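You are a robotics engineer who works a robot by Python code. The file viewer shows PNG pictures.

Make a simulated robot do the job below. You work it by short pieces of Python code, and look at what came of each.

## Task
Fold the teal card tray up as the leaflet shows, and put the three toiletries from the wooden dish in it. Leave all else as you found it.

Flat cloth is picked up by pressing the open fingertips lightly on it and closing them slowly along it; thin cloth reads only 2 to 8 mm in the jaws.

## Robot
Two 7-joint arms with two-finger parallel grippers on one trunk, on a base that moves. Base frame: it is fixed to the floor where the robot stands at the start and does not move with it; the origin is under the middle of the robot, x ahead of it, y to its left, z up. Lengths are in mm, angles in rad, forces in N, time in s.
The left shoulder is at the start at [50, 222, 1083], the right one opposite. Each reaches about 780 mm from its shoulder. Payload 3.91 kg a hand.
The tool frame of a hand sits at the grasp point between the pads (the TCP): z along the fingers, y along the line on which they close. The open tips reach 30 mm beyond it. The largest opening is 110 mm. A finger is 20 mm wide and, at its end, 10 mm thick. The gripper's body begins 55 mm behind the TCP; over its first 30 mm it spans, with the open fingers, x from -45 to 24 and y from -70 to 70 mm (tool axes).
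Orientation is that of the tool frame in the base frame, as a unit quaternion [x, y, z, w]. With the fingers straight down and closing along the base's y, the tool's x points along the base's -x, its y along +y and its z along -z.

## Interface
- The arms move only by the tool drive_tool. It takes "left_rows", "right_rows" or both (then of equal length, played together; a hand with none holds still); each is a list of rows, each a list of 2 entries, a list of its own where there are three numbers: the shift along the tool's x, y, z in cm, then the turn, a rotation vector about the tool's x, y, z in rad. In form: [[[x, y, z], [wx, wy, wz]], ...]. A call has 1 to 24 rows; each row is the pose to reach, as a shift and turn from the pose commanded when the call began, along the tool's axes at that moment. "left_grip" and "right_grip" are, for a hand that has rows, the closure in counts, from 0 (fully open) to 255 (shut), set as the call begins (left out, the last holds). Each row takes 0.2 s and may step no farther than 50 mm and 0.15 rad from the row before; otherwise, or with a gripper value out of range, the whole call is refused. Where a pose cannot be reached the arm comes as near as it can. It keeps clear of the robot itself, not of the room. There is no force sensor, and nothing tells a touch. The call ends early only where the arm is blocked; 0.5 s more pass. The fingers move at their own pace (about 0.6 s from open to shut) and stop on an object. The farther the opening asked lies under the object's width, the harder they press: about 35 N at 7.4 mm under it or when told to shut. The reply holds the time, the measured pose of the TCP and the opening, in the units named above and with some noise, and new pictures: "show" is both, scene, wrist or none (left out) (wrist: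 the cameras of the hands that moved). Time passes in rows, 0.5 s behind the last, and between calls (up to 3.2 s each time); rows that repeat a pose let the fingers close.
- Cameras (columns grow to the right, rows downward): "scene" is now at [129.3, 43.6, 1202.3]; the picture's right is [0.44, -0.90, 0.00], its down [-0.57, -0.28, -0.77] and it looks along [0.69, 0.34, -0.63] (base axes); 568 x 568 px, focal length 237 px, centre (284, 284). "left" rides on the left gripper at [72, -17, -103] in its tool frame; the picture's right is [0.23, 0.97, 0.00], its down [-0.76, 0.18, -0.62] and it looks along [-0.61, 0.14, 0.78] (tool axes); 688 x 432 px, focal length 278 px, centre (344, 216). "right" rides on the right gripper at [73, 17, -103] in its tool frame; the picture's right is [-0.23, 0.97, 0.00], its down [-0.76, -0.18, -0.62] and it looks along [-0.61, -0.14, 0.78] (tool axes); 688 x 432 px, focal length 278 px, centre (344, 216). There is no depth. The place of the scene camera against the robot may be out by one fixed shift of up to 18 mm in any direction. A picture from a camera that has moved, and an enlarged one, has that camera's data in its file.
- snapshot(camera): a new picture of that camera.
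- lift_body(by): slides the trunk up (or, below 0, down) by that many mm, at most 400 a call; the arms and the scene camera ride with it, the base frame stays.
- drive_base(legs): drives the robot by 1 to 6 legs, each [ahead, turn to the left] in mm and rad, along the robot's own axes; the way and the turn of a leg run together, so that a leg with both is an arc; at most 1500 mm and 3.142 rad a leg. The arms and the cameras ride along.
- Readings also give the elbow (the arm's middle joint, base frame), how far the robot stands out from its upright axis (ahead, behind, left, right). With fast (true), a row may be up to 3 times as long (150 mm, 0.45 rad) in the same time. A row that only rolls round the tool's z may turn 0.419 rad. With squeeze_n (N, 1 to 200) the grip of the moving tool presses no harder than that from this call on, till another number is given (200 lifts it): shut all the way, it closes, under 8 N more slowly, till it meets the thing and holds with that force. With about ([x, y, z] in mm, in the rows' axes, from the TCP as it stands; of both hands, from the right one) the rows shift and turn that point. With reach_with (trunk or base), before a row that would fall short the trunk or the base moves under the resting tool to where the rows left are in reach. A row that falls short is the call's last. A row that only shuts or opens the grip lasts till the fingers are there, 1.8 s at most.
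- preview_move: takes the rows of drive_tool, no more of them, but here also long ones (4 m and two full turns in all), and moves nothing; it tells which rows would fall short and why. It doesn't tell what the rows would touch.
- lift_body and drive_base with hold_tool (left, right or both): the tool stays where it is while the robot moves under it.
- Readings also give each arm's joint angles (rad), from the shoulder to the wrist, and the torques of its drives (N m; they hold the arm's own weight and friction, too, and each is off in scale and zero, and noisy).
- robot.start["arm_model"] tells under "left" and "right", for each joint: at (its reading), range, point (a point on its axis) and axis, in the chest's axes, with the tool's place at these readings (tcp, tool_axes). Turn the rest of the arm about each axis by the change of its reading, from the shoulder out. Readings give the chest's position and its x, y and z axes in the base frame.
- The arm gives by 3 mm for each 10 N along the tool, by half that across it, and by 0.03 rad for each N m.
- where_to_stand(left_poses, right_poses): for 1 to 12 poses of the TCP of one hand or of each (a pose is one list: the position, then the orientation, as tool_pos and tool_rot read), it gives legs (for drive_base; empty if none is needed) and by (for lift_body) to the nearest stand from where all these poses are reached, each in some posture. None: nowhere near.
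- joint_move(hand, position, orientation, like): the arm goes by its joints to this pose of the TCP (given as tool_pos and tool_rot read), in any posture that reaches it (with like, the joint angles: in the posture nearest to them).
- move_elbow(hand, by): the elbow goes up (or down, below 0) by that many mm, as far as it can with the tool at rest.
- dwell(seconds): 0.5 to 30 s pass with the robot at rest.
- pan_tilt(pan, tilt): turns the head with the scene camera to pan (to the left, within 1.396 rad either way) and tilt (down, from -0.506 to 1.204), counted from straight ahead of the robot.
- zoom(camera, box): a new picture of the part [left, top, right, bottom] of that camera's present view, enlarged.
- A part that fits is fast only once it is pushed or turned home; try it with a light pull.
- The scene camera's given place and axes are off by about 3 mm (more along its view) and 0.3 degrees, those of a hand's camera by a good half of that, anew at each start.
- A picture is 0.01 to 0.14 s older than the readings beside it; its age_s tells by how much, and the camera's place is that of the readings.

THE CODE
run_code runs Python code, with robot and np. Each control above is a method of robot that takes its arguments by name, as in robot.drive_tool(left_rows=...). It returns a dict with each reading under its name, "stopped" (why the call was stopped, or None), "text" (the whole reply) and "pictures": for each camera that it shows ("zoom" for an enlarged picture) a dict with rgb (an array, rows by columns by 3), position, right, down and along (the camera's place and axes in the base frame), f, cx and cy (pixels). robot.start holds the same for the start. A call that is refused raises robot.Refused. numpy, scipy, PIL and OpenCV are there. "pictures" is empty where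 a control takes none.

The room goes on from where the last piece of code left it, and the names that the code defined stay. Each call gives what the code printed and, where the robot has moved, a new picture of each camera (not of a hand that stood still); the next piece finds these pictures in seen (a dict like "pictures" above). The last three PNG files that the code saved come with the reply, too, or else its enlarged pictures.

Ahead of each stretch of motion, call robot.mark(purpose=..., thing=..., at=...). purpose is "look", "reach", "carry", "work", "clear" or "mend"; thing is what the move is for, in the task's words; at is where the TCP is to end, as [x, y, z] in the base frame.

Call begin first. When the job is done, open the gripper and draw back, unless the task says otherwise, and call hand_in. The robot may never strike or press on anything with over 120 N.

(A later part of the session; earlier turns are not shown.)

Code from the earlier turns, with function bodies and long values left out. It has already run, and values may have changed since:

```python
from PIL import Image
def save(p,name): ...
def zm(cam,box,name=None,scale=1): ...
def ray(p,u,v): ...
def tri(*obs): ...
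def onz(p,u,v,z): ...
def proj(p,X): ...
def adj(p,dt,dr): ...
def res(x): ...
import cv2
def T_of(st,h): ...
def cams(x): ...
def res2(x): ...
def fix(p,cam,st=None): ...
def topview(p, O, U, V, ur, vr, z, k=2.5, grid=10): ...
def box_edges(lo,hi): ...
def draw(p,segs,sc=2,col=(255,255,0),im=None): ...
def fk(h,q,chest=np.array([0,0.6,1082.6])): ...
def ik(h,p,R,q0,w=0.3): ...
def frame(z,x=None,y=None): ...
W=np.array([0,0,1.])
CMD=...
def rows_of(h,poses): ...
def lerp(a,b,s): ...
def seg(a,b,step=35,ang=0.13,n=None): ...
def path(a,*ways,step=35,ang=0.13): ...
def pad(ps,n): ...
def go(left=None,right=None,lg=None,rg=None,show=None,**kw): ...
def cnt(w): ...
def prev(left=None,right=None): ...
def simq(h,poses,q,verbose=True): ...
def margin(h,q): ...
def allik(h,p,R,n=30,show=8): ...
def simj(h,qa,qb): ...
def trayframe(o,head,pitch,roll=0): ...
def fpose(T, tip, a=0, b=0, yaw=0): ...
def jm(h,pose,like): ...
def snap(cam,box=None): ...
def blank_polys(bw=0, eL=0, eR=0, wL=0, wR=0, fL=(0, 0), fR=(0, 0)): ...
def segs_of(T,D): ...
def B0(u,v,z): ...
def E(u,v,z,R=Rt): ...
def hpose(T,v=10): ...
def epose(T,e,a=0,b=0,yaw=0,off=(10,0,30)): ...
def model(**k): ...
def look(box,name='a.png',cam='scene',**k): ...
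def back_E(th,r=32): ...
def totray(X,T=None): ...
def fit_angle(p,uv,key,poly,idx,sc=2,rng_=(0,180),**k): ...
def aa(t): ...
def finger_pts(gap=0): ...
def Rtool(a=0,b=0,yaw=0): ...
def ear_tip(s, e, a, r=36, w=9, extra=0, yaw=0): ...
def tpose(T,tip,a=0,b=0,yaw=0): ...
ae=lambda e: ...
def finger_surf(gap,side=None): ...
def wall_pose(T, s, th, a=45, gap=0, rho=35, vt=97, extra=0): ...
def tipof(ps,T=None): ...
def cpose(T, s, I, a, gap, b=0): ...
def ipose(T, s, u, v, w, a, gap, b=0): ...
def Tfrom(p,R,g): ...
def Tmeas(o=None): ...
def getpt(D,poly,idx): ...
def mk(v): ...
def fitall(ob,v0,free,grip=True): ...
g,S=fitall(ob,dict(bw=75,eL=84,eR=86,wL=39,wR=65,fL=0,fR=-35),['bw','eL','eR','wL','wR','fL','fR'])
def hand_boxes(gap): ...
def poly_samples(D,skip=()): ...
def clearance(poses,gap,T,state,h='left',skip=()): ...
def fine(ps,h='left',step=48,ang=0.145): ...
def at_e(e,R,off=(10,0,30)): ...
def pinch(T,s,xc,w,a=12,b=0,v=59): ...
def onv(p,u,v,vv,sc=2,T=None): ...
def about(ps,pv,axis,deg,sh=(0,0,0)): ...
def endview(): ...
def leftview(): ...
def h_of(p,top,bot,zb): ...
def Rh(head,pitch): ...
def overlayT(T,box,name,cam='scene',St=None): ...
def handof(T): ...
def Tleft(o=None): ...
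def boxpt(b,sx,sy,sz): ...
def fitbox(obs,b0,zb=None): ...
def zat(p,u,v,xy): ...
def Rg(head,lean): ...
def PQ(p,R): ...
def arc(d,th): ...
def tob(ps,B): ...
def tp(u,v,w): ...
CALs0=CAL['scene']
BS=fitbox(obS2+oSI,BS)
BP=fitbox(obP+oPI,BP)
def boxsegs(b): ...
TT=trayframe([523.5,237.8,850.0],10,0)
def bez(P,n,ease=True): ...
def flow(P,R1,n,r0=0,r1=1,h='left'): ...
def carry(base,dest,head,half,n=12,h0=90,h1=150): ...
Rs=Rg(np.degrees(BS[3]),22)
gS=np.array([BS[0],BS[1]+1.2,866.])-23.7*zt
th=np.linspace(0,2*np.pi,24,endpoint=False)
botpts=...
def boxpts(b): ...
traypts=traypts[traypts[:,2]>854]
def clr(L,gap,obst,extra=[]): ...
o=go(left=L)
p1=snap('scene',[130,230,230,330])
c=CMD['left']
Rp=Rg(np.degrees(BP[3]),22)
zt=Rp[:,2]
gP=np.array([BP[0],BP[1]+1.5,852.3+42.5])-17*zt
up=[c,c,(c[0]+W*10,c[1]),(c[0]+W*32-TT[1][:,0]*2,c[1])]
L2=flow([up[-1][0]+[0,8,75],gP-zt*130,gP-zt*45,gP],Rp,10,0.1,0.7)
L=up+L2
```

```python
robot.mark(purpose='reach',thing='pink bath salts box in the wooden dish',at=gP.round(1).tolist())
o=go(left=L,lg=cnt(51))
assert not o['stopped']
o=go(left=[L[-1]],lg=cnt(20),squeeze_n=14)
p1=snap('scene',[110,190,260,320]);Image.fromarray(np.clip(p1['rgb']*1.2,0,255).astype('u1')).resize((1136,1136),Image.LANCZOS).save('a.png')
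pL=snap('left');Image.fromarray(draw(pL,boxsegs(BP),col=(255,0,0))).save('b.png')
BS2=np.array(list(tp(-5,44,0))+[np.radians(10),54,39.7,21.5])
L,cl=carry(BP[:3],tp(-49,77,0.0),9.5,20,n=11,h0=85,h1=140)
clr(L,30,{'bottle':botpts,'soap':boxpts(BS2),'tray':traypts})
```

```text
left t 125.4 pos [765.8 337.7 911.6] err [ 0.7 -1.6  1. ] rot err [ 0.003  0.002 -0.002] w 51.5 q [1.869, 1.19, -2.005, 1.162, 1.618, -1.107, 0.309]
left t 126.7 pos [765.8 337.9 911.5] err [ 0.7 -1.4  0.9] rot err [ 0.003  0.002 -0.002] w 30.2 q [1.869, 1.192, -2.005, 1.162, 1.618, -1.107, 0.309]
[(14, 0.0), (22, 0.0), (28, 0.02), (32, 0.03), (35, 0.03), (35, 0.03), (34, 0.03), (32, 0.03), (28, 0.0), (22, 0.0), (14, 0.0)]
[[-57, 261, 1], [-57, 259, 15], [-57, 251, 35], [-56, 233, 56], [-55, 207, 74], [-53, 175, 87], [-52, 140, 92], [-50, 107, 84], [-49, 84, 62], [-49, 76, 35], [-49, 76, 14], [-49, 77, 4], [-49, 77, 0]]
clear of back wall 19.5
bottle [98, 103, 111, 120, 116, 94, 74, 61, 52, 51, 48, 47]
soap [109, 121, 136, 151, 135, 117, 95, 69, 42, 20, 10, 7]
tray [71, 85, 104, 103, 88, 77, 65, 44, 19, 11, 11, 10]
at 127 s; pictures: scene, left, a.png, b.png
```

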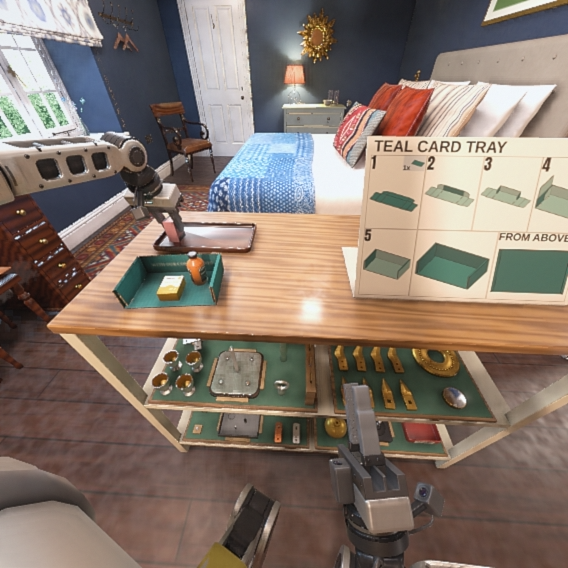

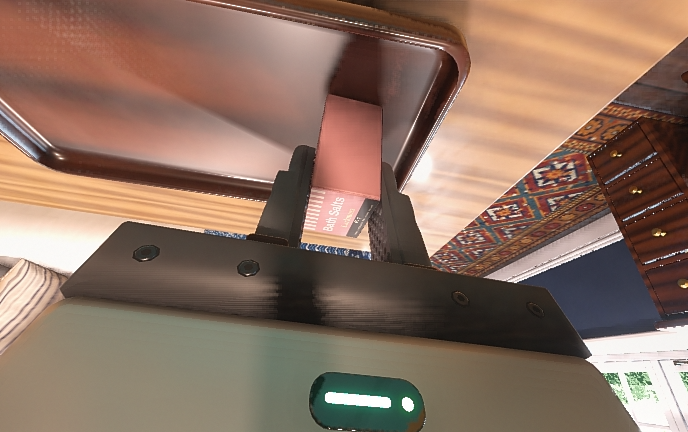

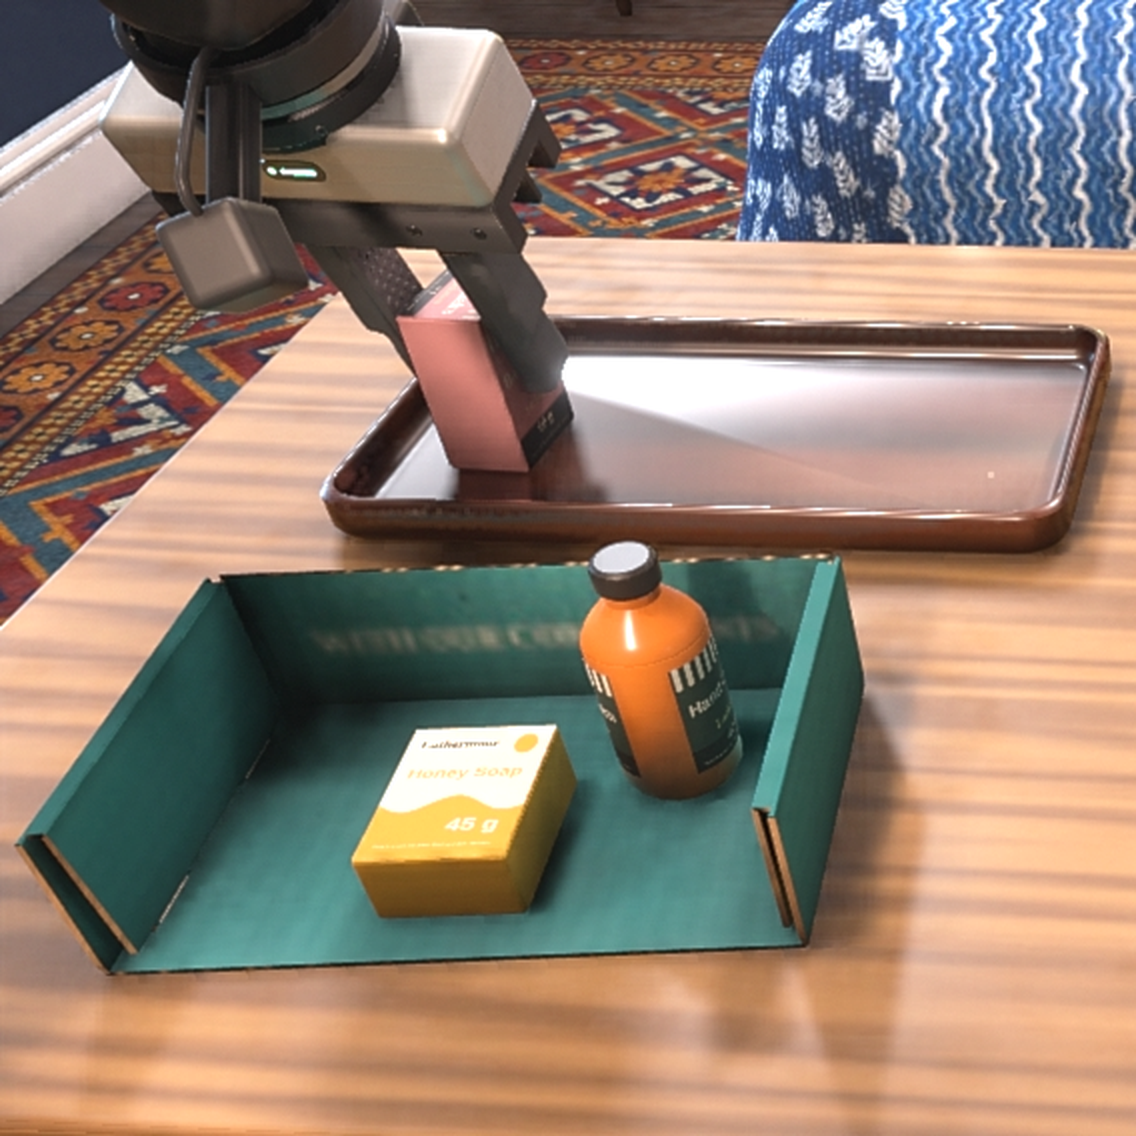

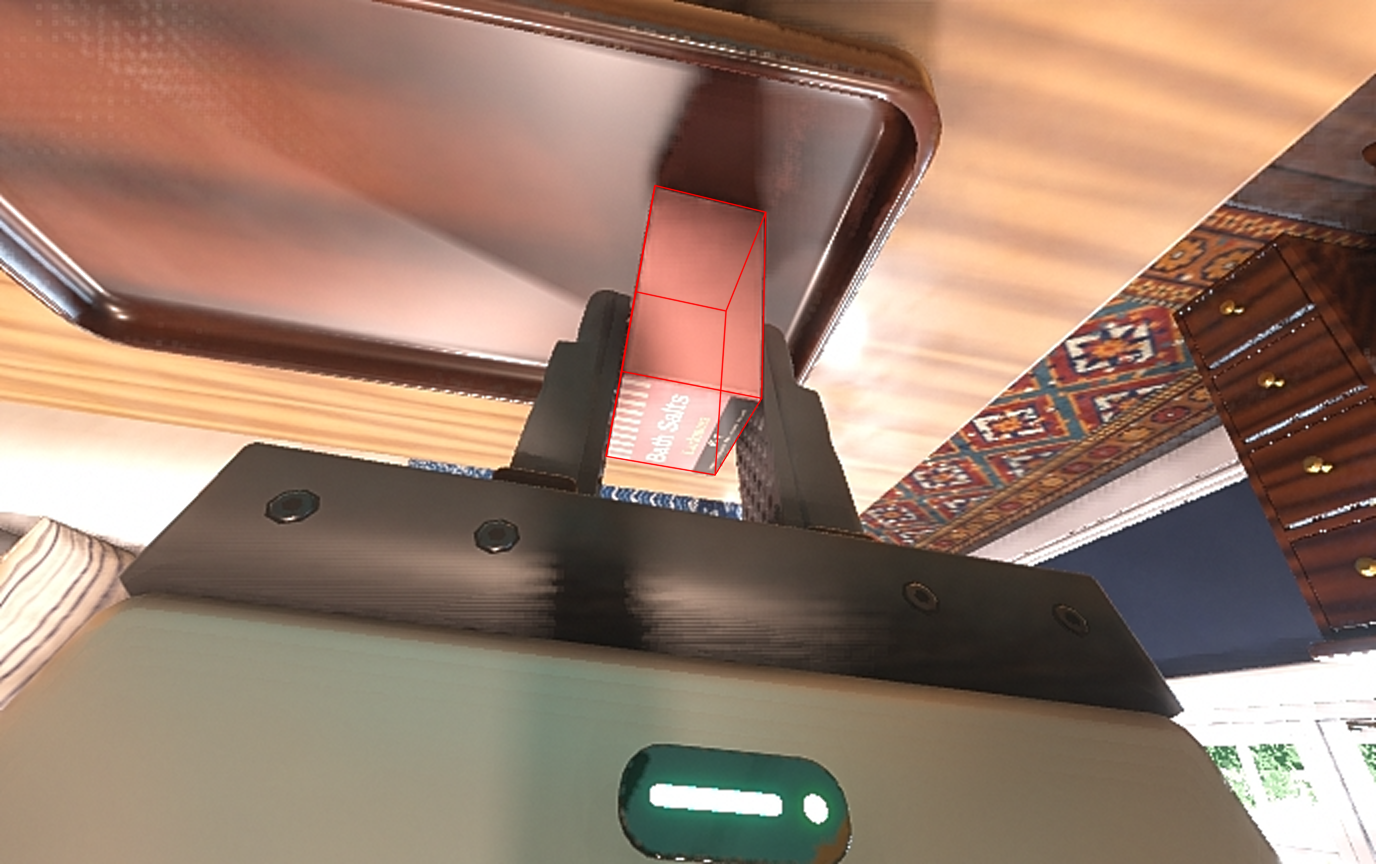

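```python
L,cl=carry(BP[:3],tp(-48.5,76,-0.2),9.5,20,n=11,h0=85,h1=142)
robot.mark(purpose='carry',thing='pink bath salts box into the card tray',at=L[-1][0].round(1).tolist())
o=go(left=L)
p1=snap('scene',[110,230,230,330]);Image.fromarray(np.clip(p1['rgb']*1.3,0,255).astype('u1')).resize((1136,1136),Image.LANCZOS).save('a.png')
pL=overlayT(TT,None,'b.png','left')
```

```text
[(14, 0.0), (22, 0.0), (28, 0.02), (32, 0.03), (35, 0.03), (36, 0.03), (35, 0.03), (32, 0.03), (28, 0.0), (22, 0.0), (14, 0.0)]
[[-57, 261, 1], [-57, 259, 15], [-56, 251, 35], [-56, 233, 56], [-54, 207, 75], [-53, 175, 88], [-51, 139, 92], [-50, 106, 84], [-49, 83, 62], [-49, 76, 35], [-49, 75, 14], [-49, 76, 4], [-48, 76, 0]]
clear of back wall 20.9
left t 129.5 pos [583.3 298.3 910.3] err [-1.   0.5  1.2] rot err [ 0.008  0.001 -0.004] w 29.7 q [2.058, 1.702, -2.002, 2.108, 1.234, -1.419, 0.93]
at 130 s; pictures: scene, left, a.png, b.png
```

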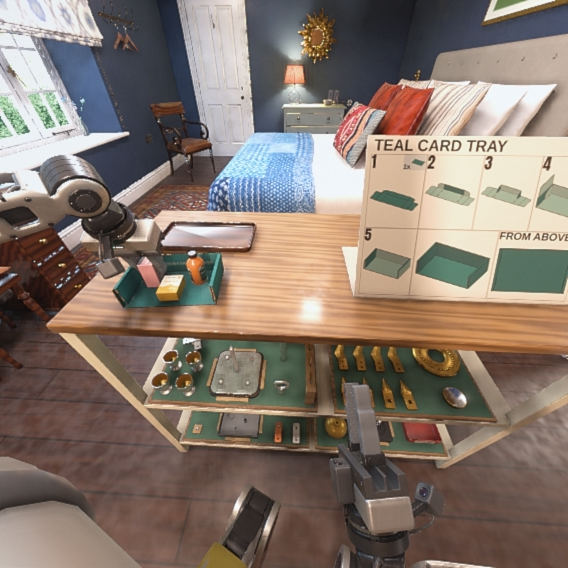

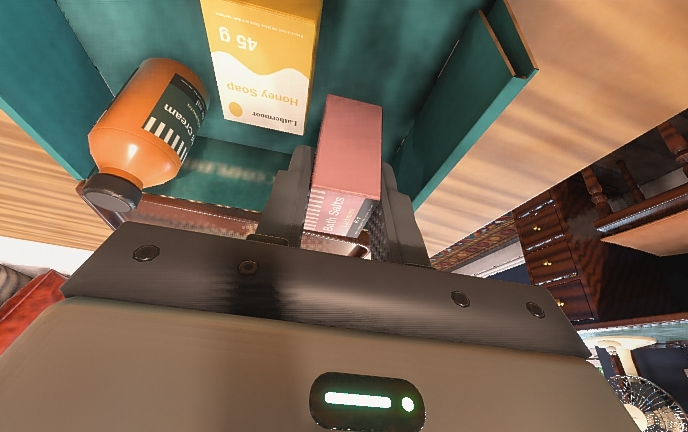

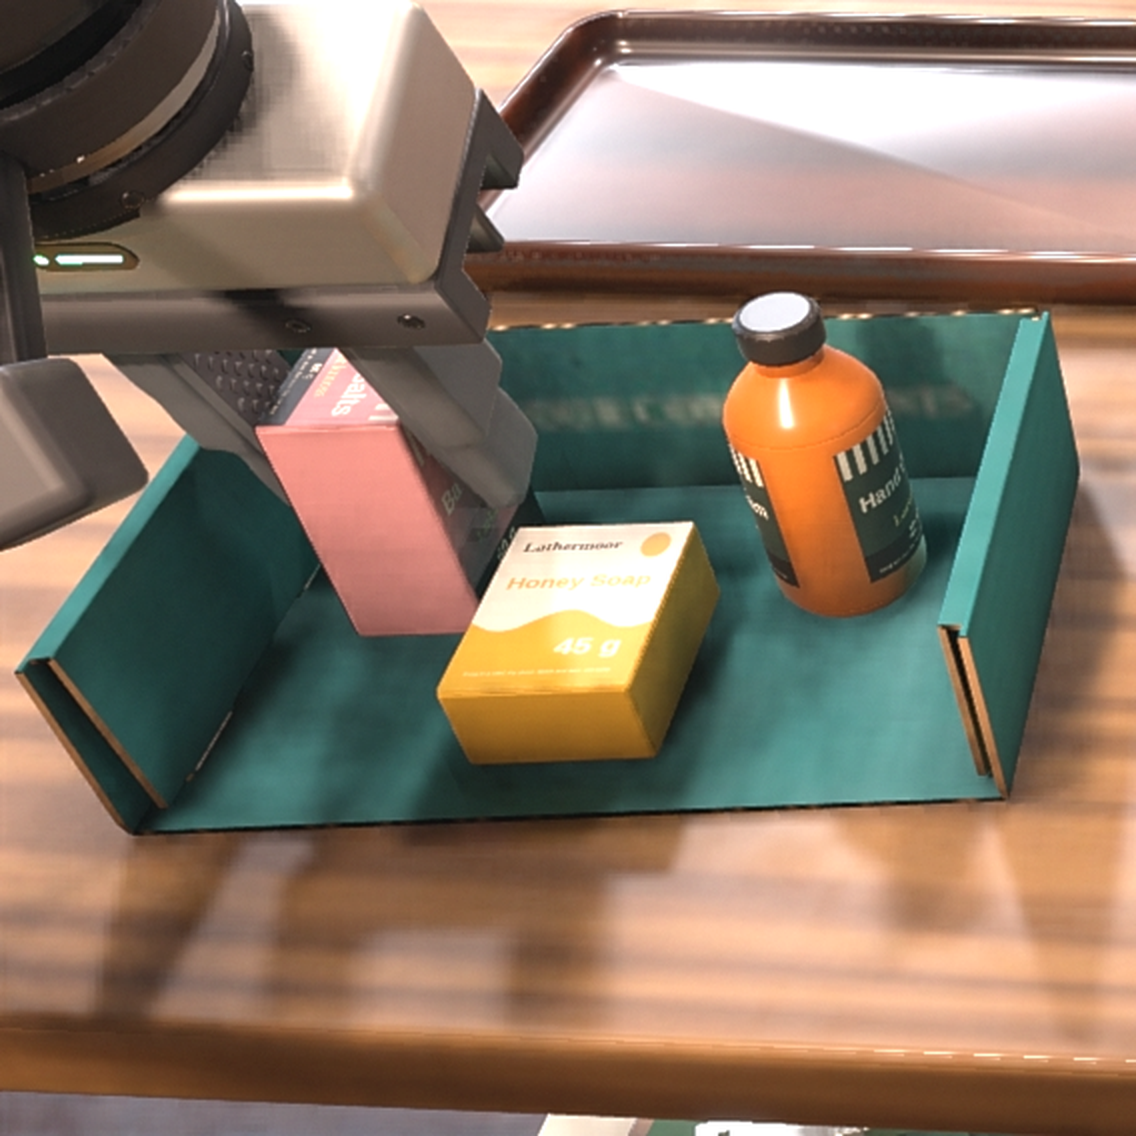

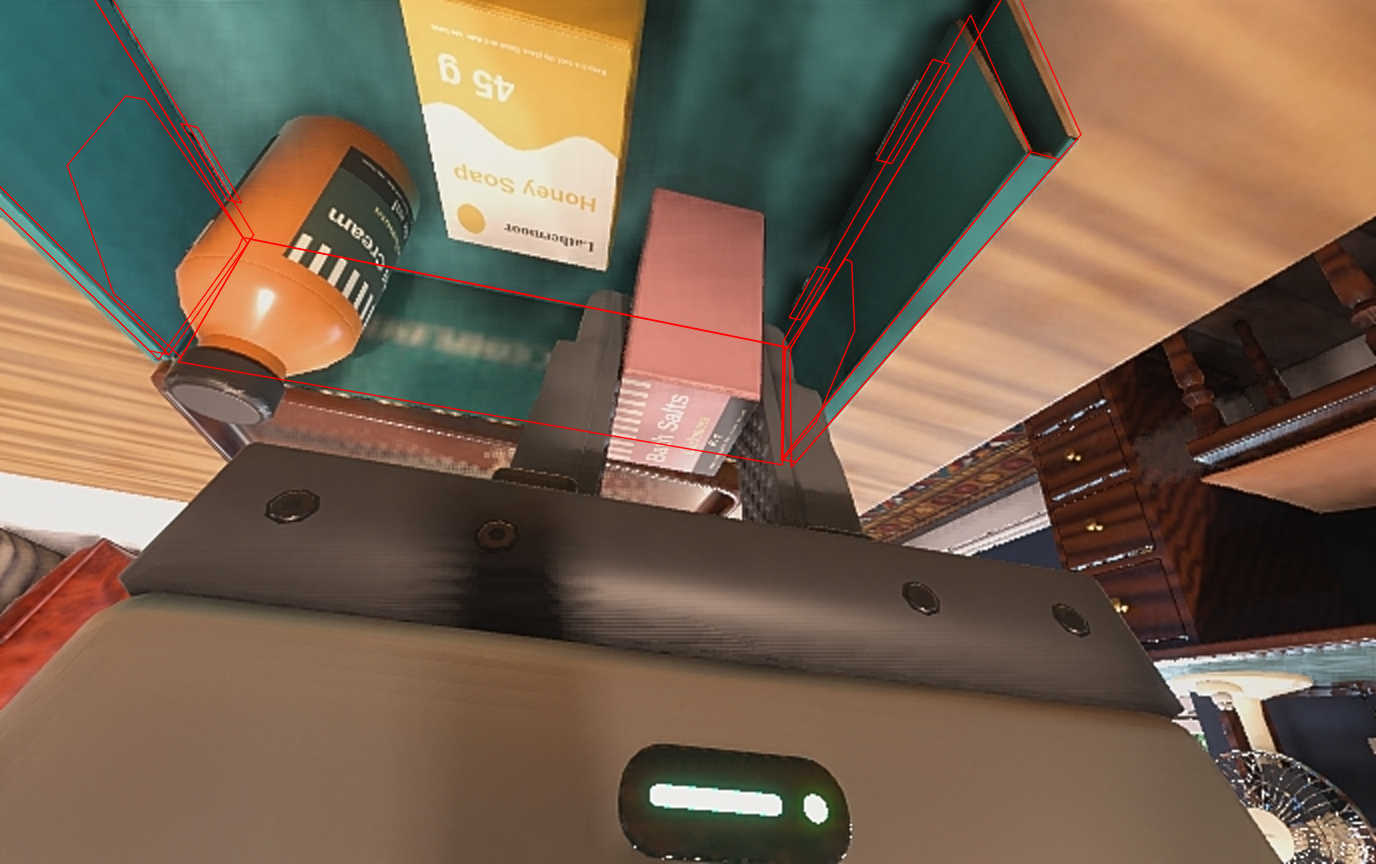

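```python
c=CMD['left'];s=TT[1][:,0]*1.0
up=[(c[0]+W*0.8+s,c[1]),(c[0]+W*0.8+s,c[1]),(c[0]+W*14+s,c[1]),(c[0]+W*42+s-TT[1][:,1]*3,c[1]),(c[0]+W*66+s-TT[1][:,1]*10,c[1])]
end=np.array([520,345,1040.])
robot.mark(purpose='clear',thing='pink bath salts box and the filled card tray',at=end.tolist())
o=go(left=up,lg=cnt(39.5))
assert not o['stopped']
c=CMD['left']
L=flow([c[0]+[-8,2,35],end],Rg(10,12),4)
o=go(left=L,right=[CMD['right']]*4,lg=0,rg=0,squeeze_n=200)
p1=snap('scene',[105,205,265,325]);Image.fromarray(np.clip(p1['rgb']*1.2,0,255).astype('u1')).resize((1136,1136),Image.LANCZOS).save('a.png')
pL=overlayT(TT,[150,40,480,250],'b.png','left')
Image.fromarray(np.clip(pL['rgb']*1.2,0,255).astype('u1')).resize((1376,864),Image.LANCZOS).save('c.png')
```

```text
left t 131.0 pos [573.9 294.  976.9] err [-0.7 -1.   1.8] rot err [ 0.003 -0.001 -0.001] w 39.6 q [2.129, 1.677, -1.831, 2.119, 1.36, -1.627, 0.913]
[(19, 0.03), (32, 0.05), (32, 0.05), (19, 0.03)]
left t 132.2 pos [ 519.4  344.5 1042.5] err [-0.6 -0.5  2.5] rot err [ 0.001  0.    -0.007] w 109.4 q [2.222, 1.738, -1.604, 2.011, 1.585, -2.016, 0.745]
right t 132.2 pos [ 365.9 -109.4  860.1] err [-0.2  0.3  0.1] rot err [-0.001  0.001 -0.005] w 109.9 q [0.777, 0.443, -2.1, 1.957, -1.618, -1.604, 0.37]
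at 132 s; pictures: scene, right, left, a.png, b.png, c.png
```

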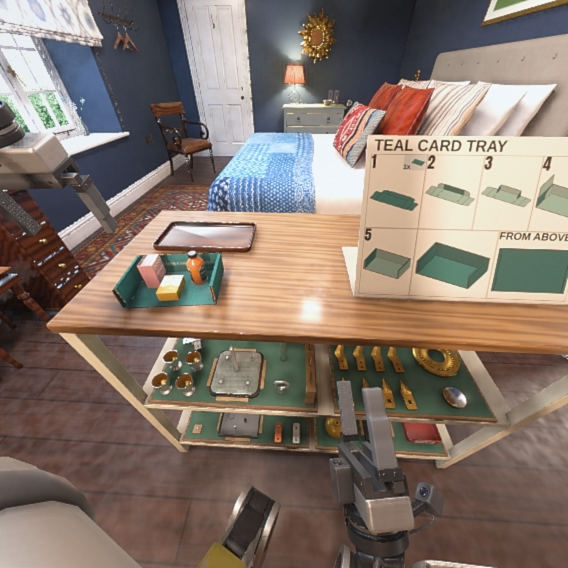

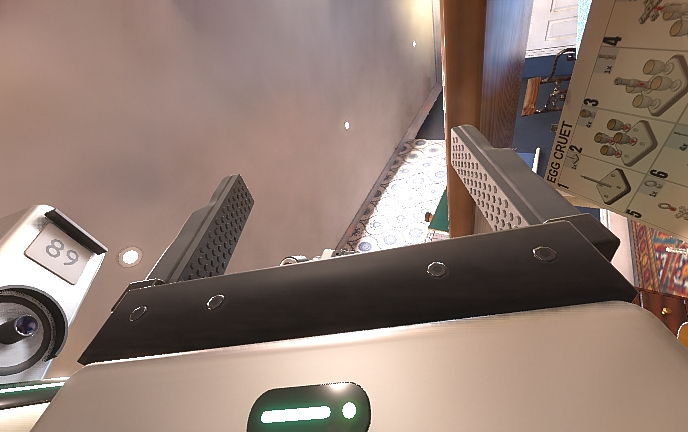

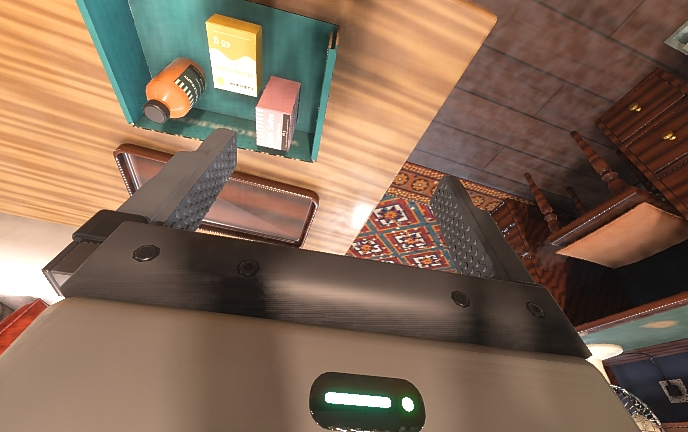

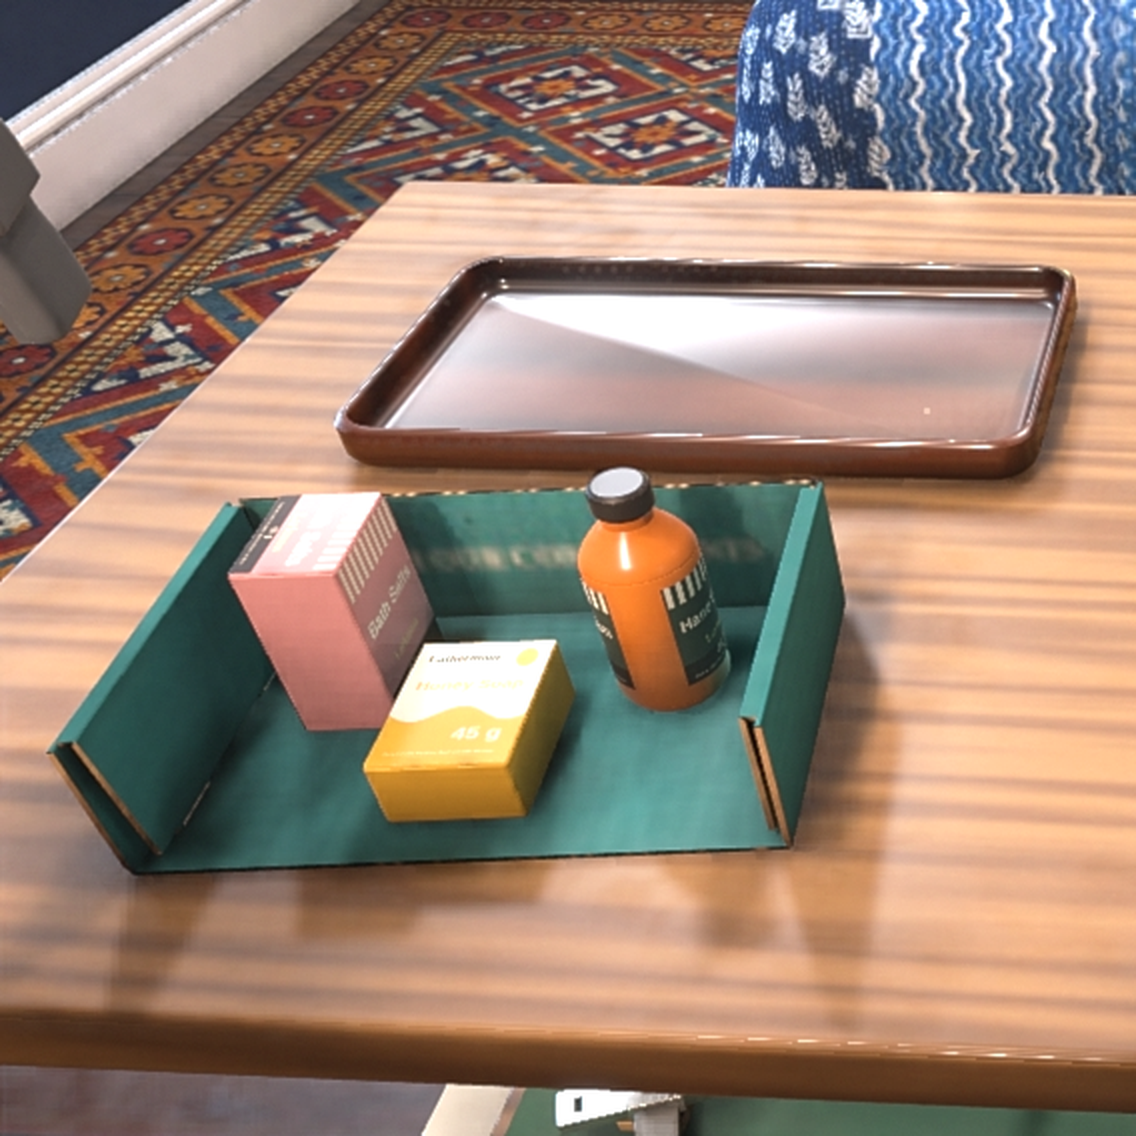

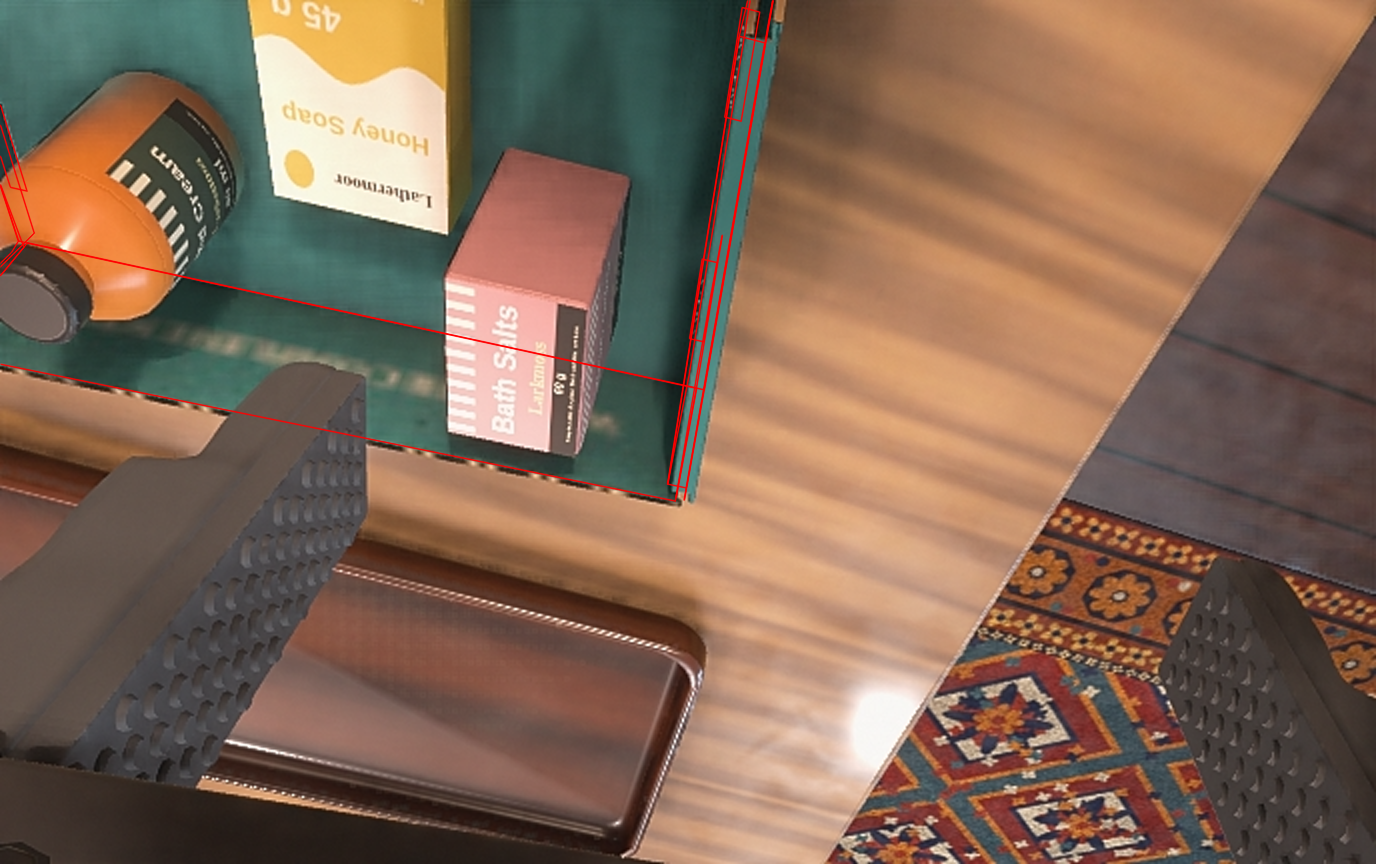

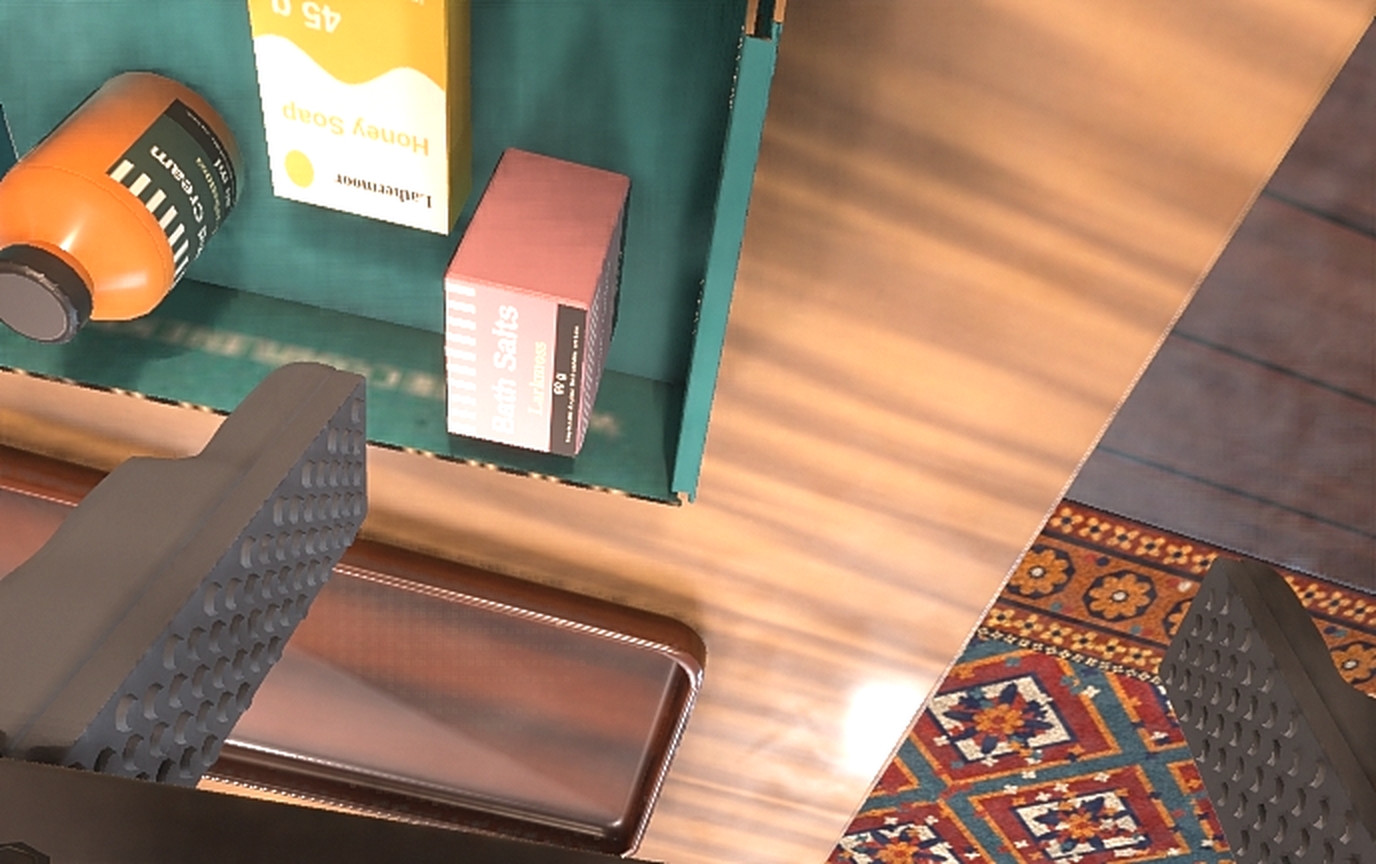

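```python
now=snap('scene');st=adj(robot.start['pictures']['scene'],*CALs0)
def tv(p,z=862,x0=440,x1=960,y0=-300,y1=480,s=1.3):
    ys=np.arange(y1,y0,-1/s);xs=np.arange(x1,x0,-1/s);Y,X=np.meshgrid(ys,xs)
    D=np.stack([X,Y,np.full_like(X,z)],-1)-p['position'];d=D@p['along']
    return cv2.remap(p['rgb'],(p['cx']+p['f']*(D@p['right'])/d-0.5).astype('f4'),(p['cy']+p['f']*(D@p['down'])/d-0.5).astype('f4'),cv2.INTER_CUBIC)
Image.fromarray(np.vstack([tv(st,852),tv(now,852)])).save('a.png')
p1=snap('scene',[110,255,165,310]);Image.fromarray(np.clip(p1['rgb']*1.6,0,255).astype('u1')).resize((1000,1000),Image.LANCZOS).save('b.png')
p2=snap('left',[60,0,220,135]);Image.fromarray(np.clip(p2['rgb']*1.3,0,255).astype('u1')).resize((1376,864),Image.LANCZOS).save('c.png')
```

```text
at 132 s; pictures: a.png, b.png, c.png
```

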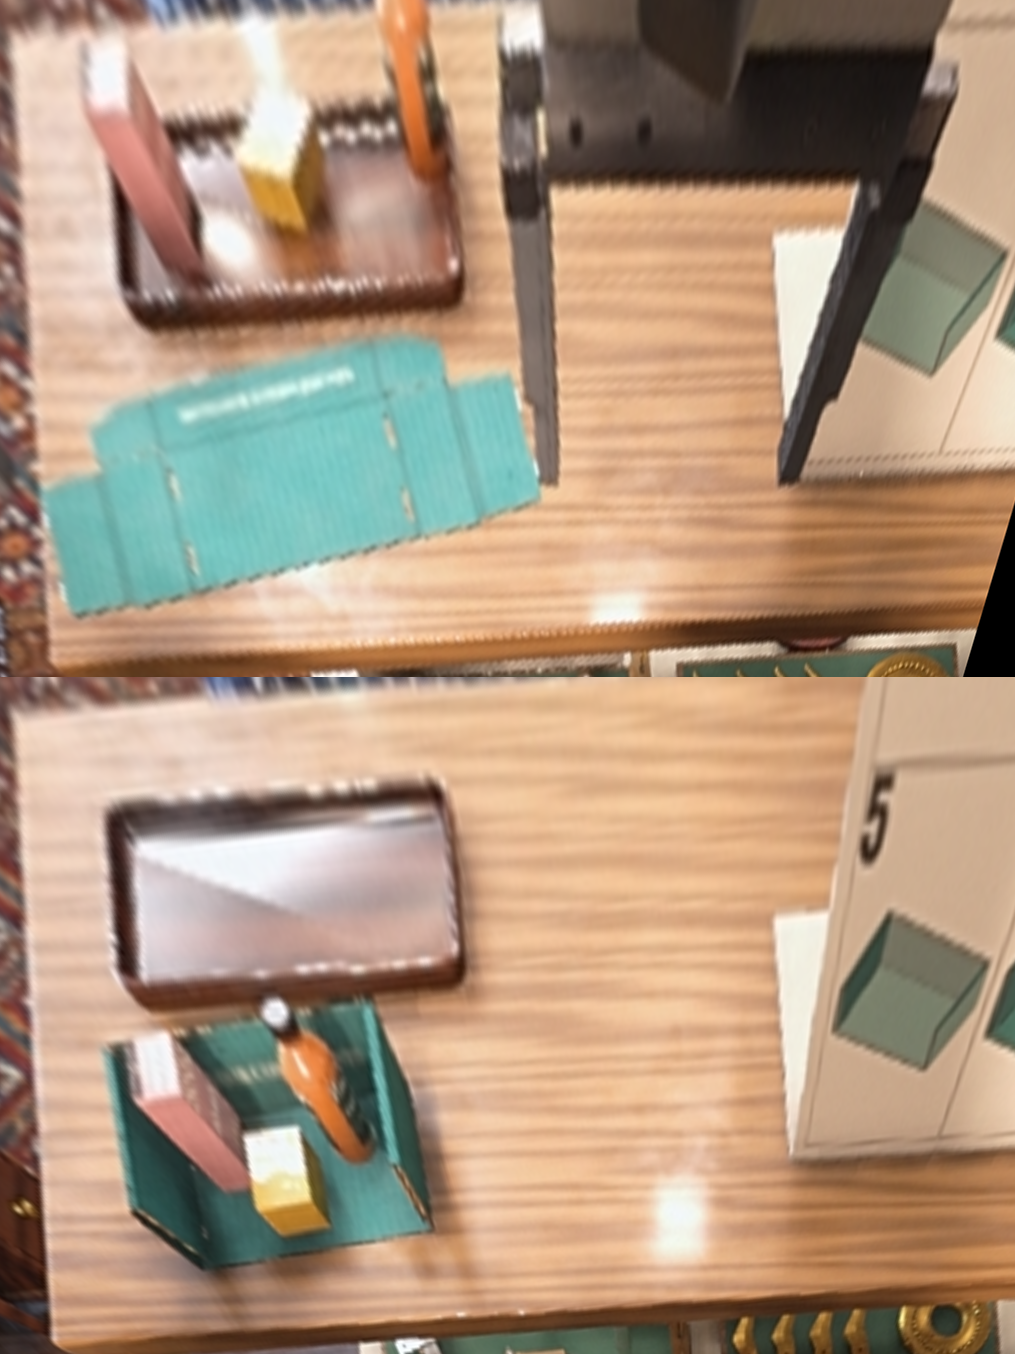

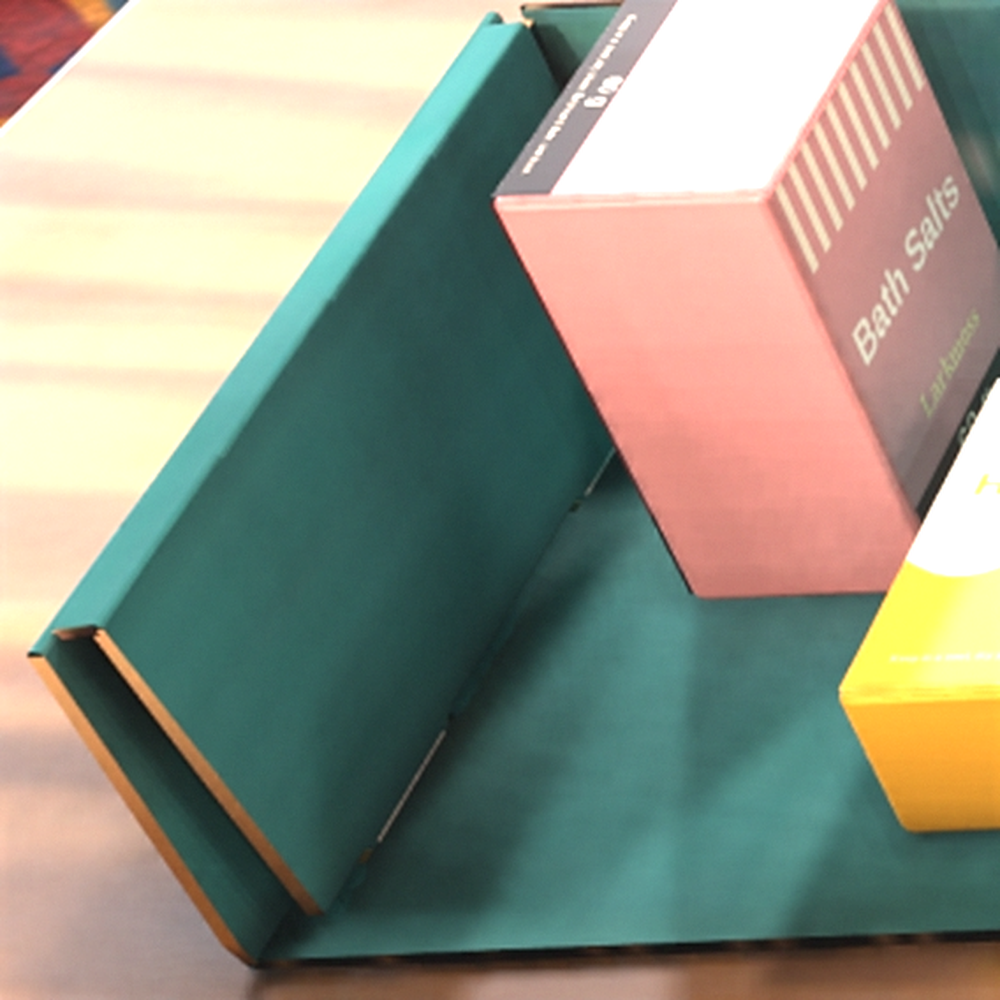

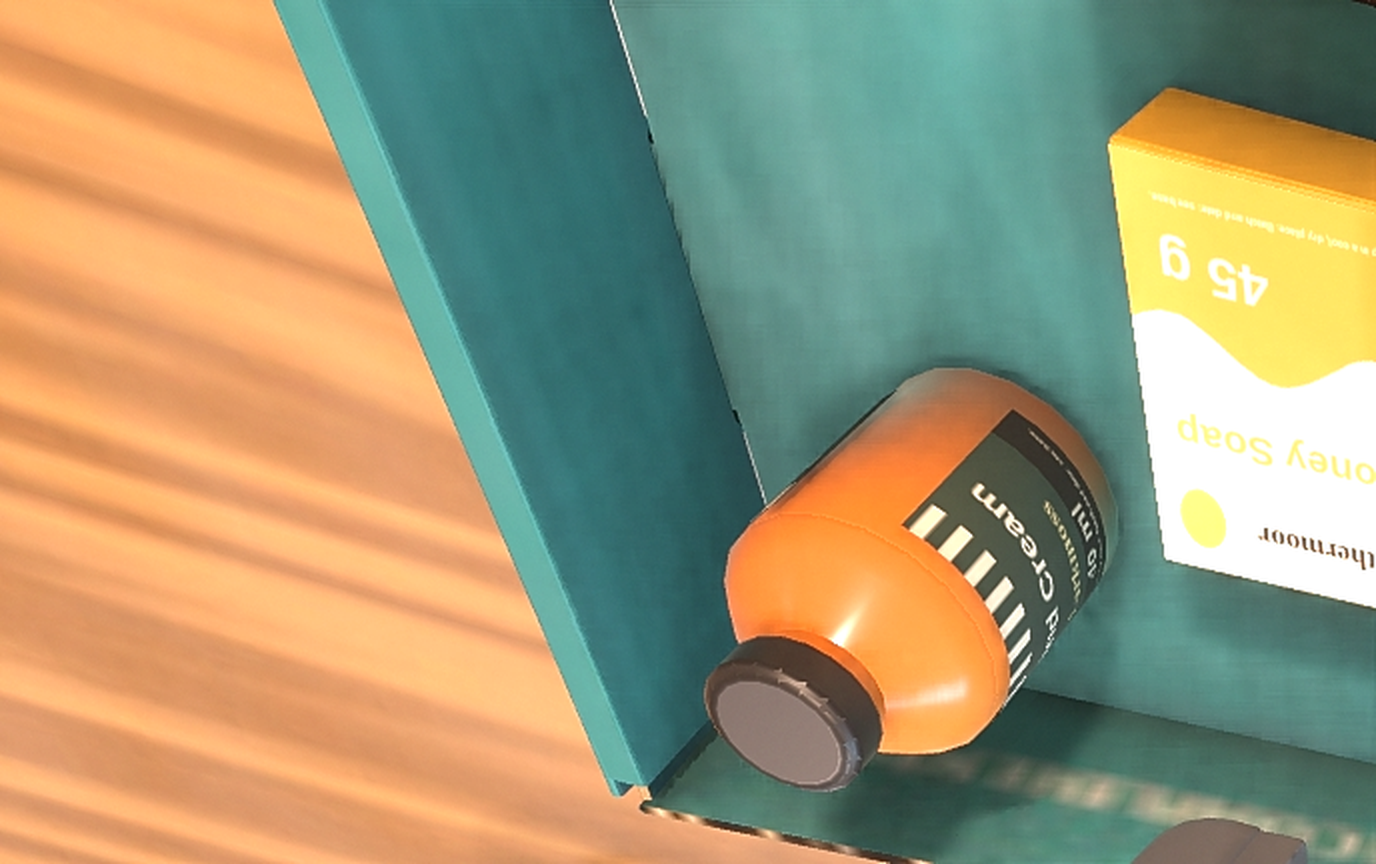

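Request:
hand_in()

```text
Handed in.
```

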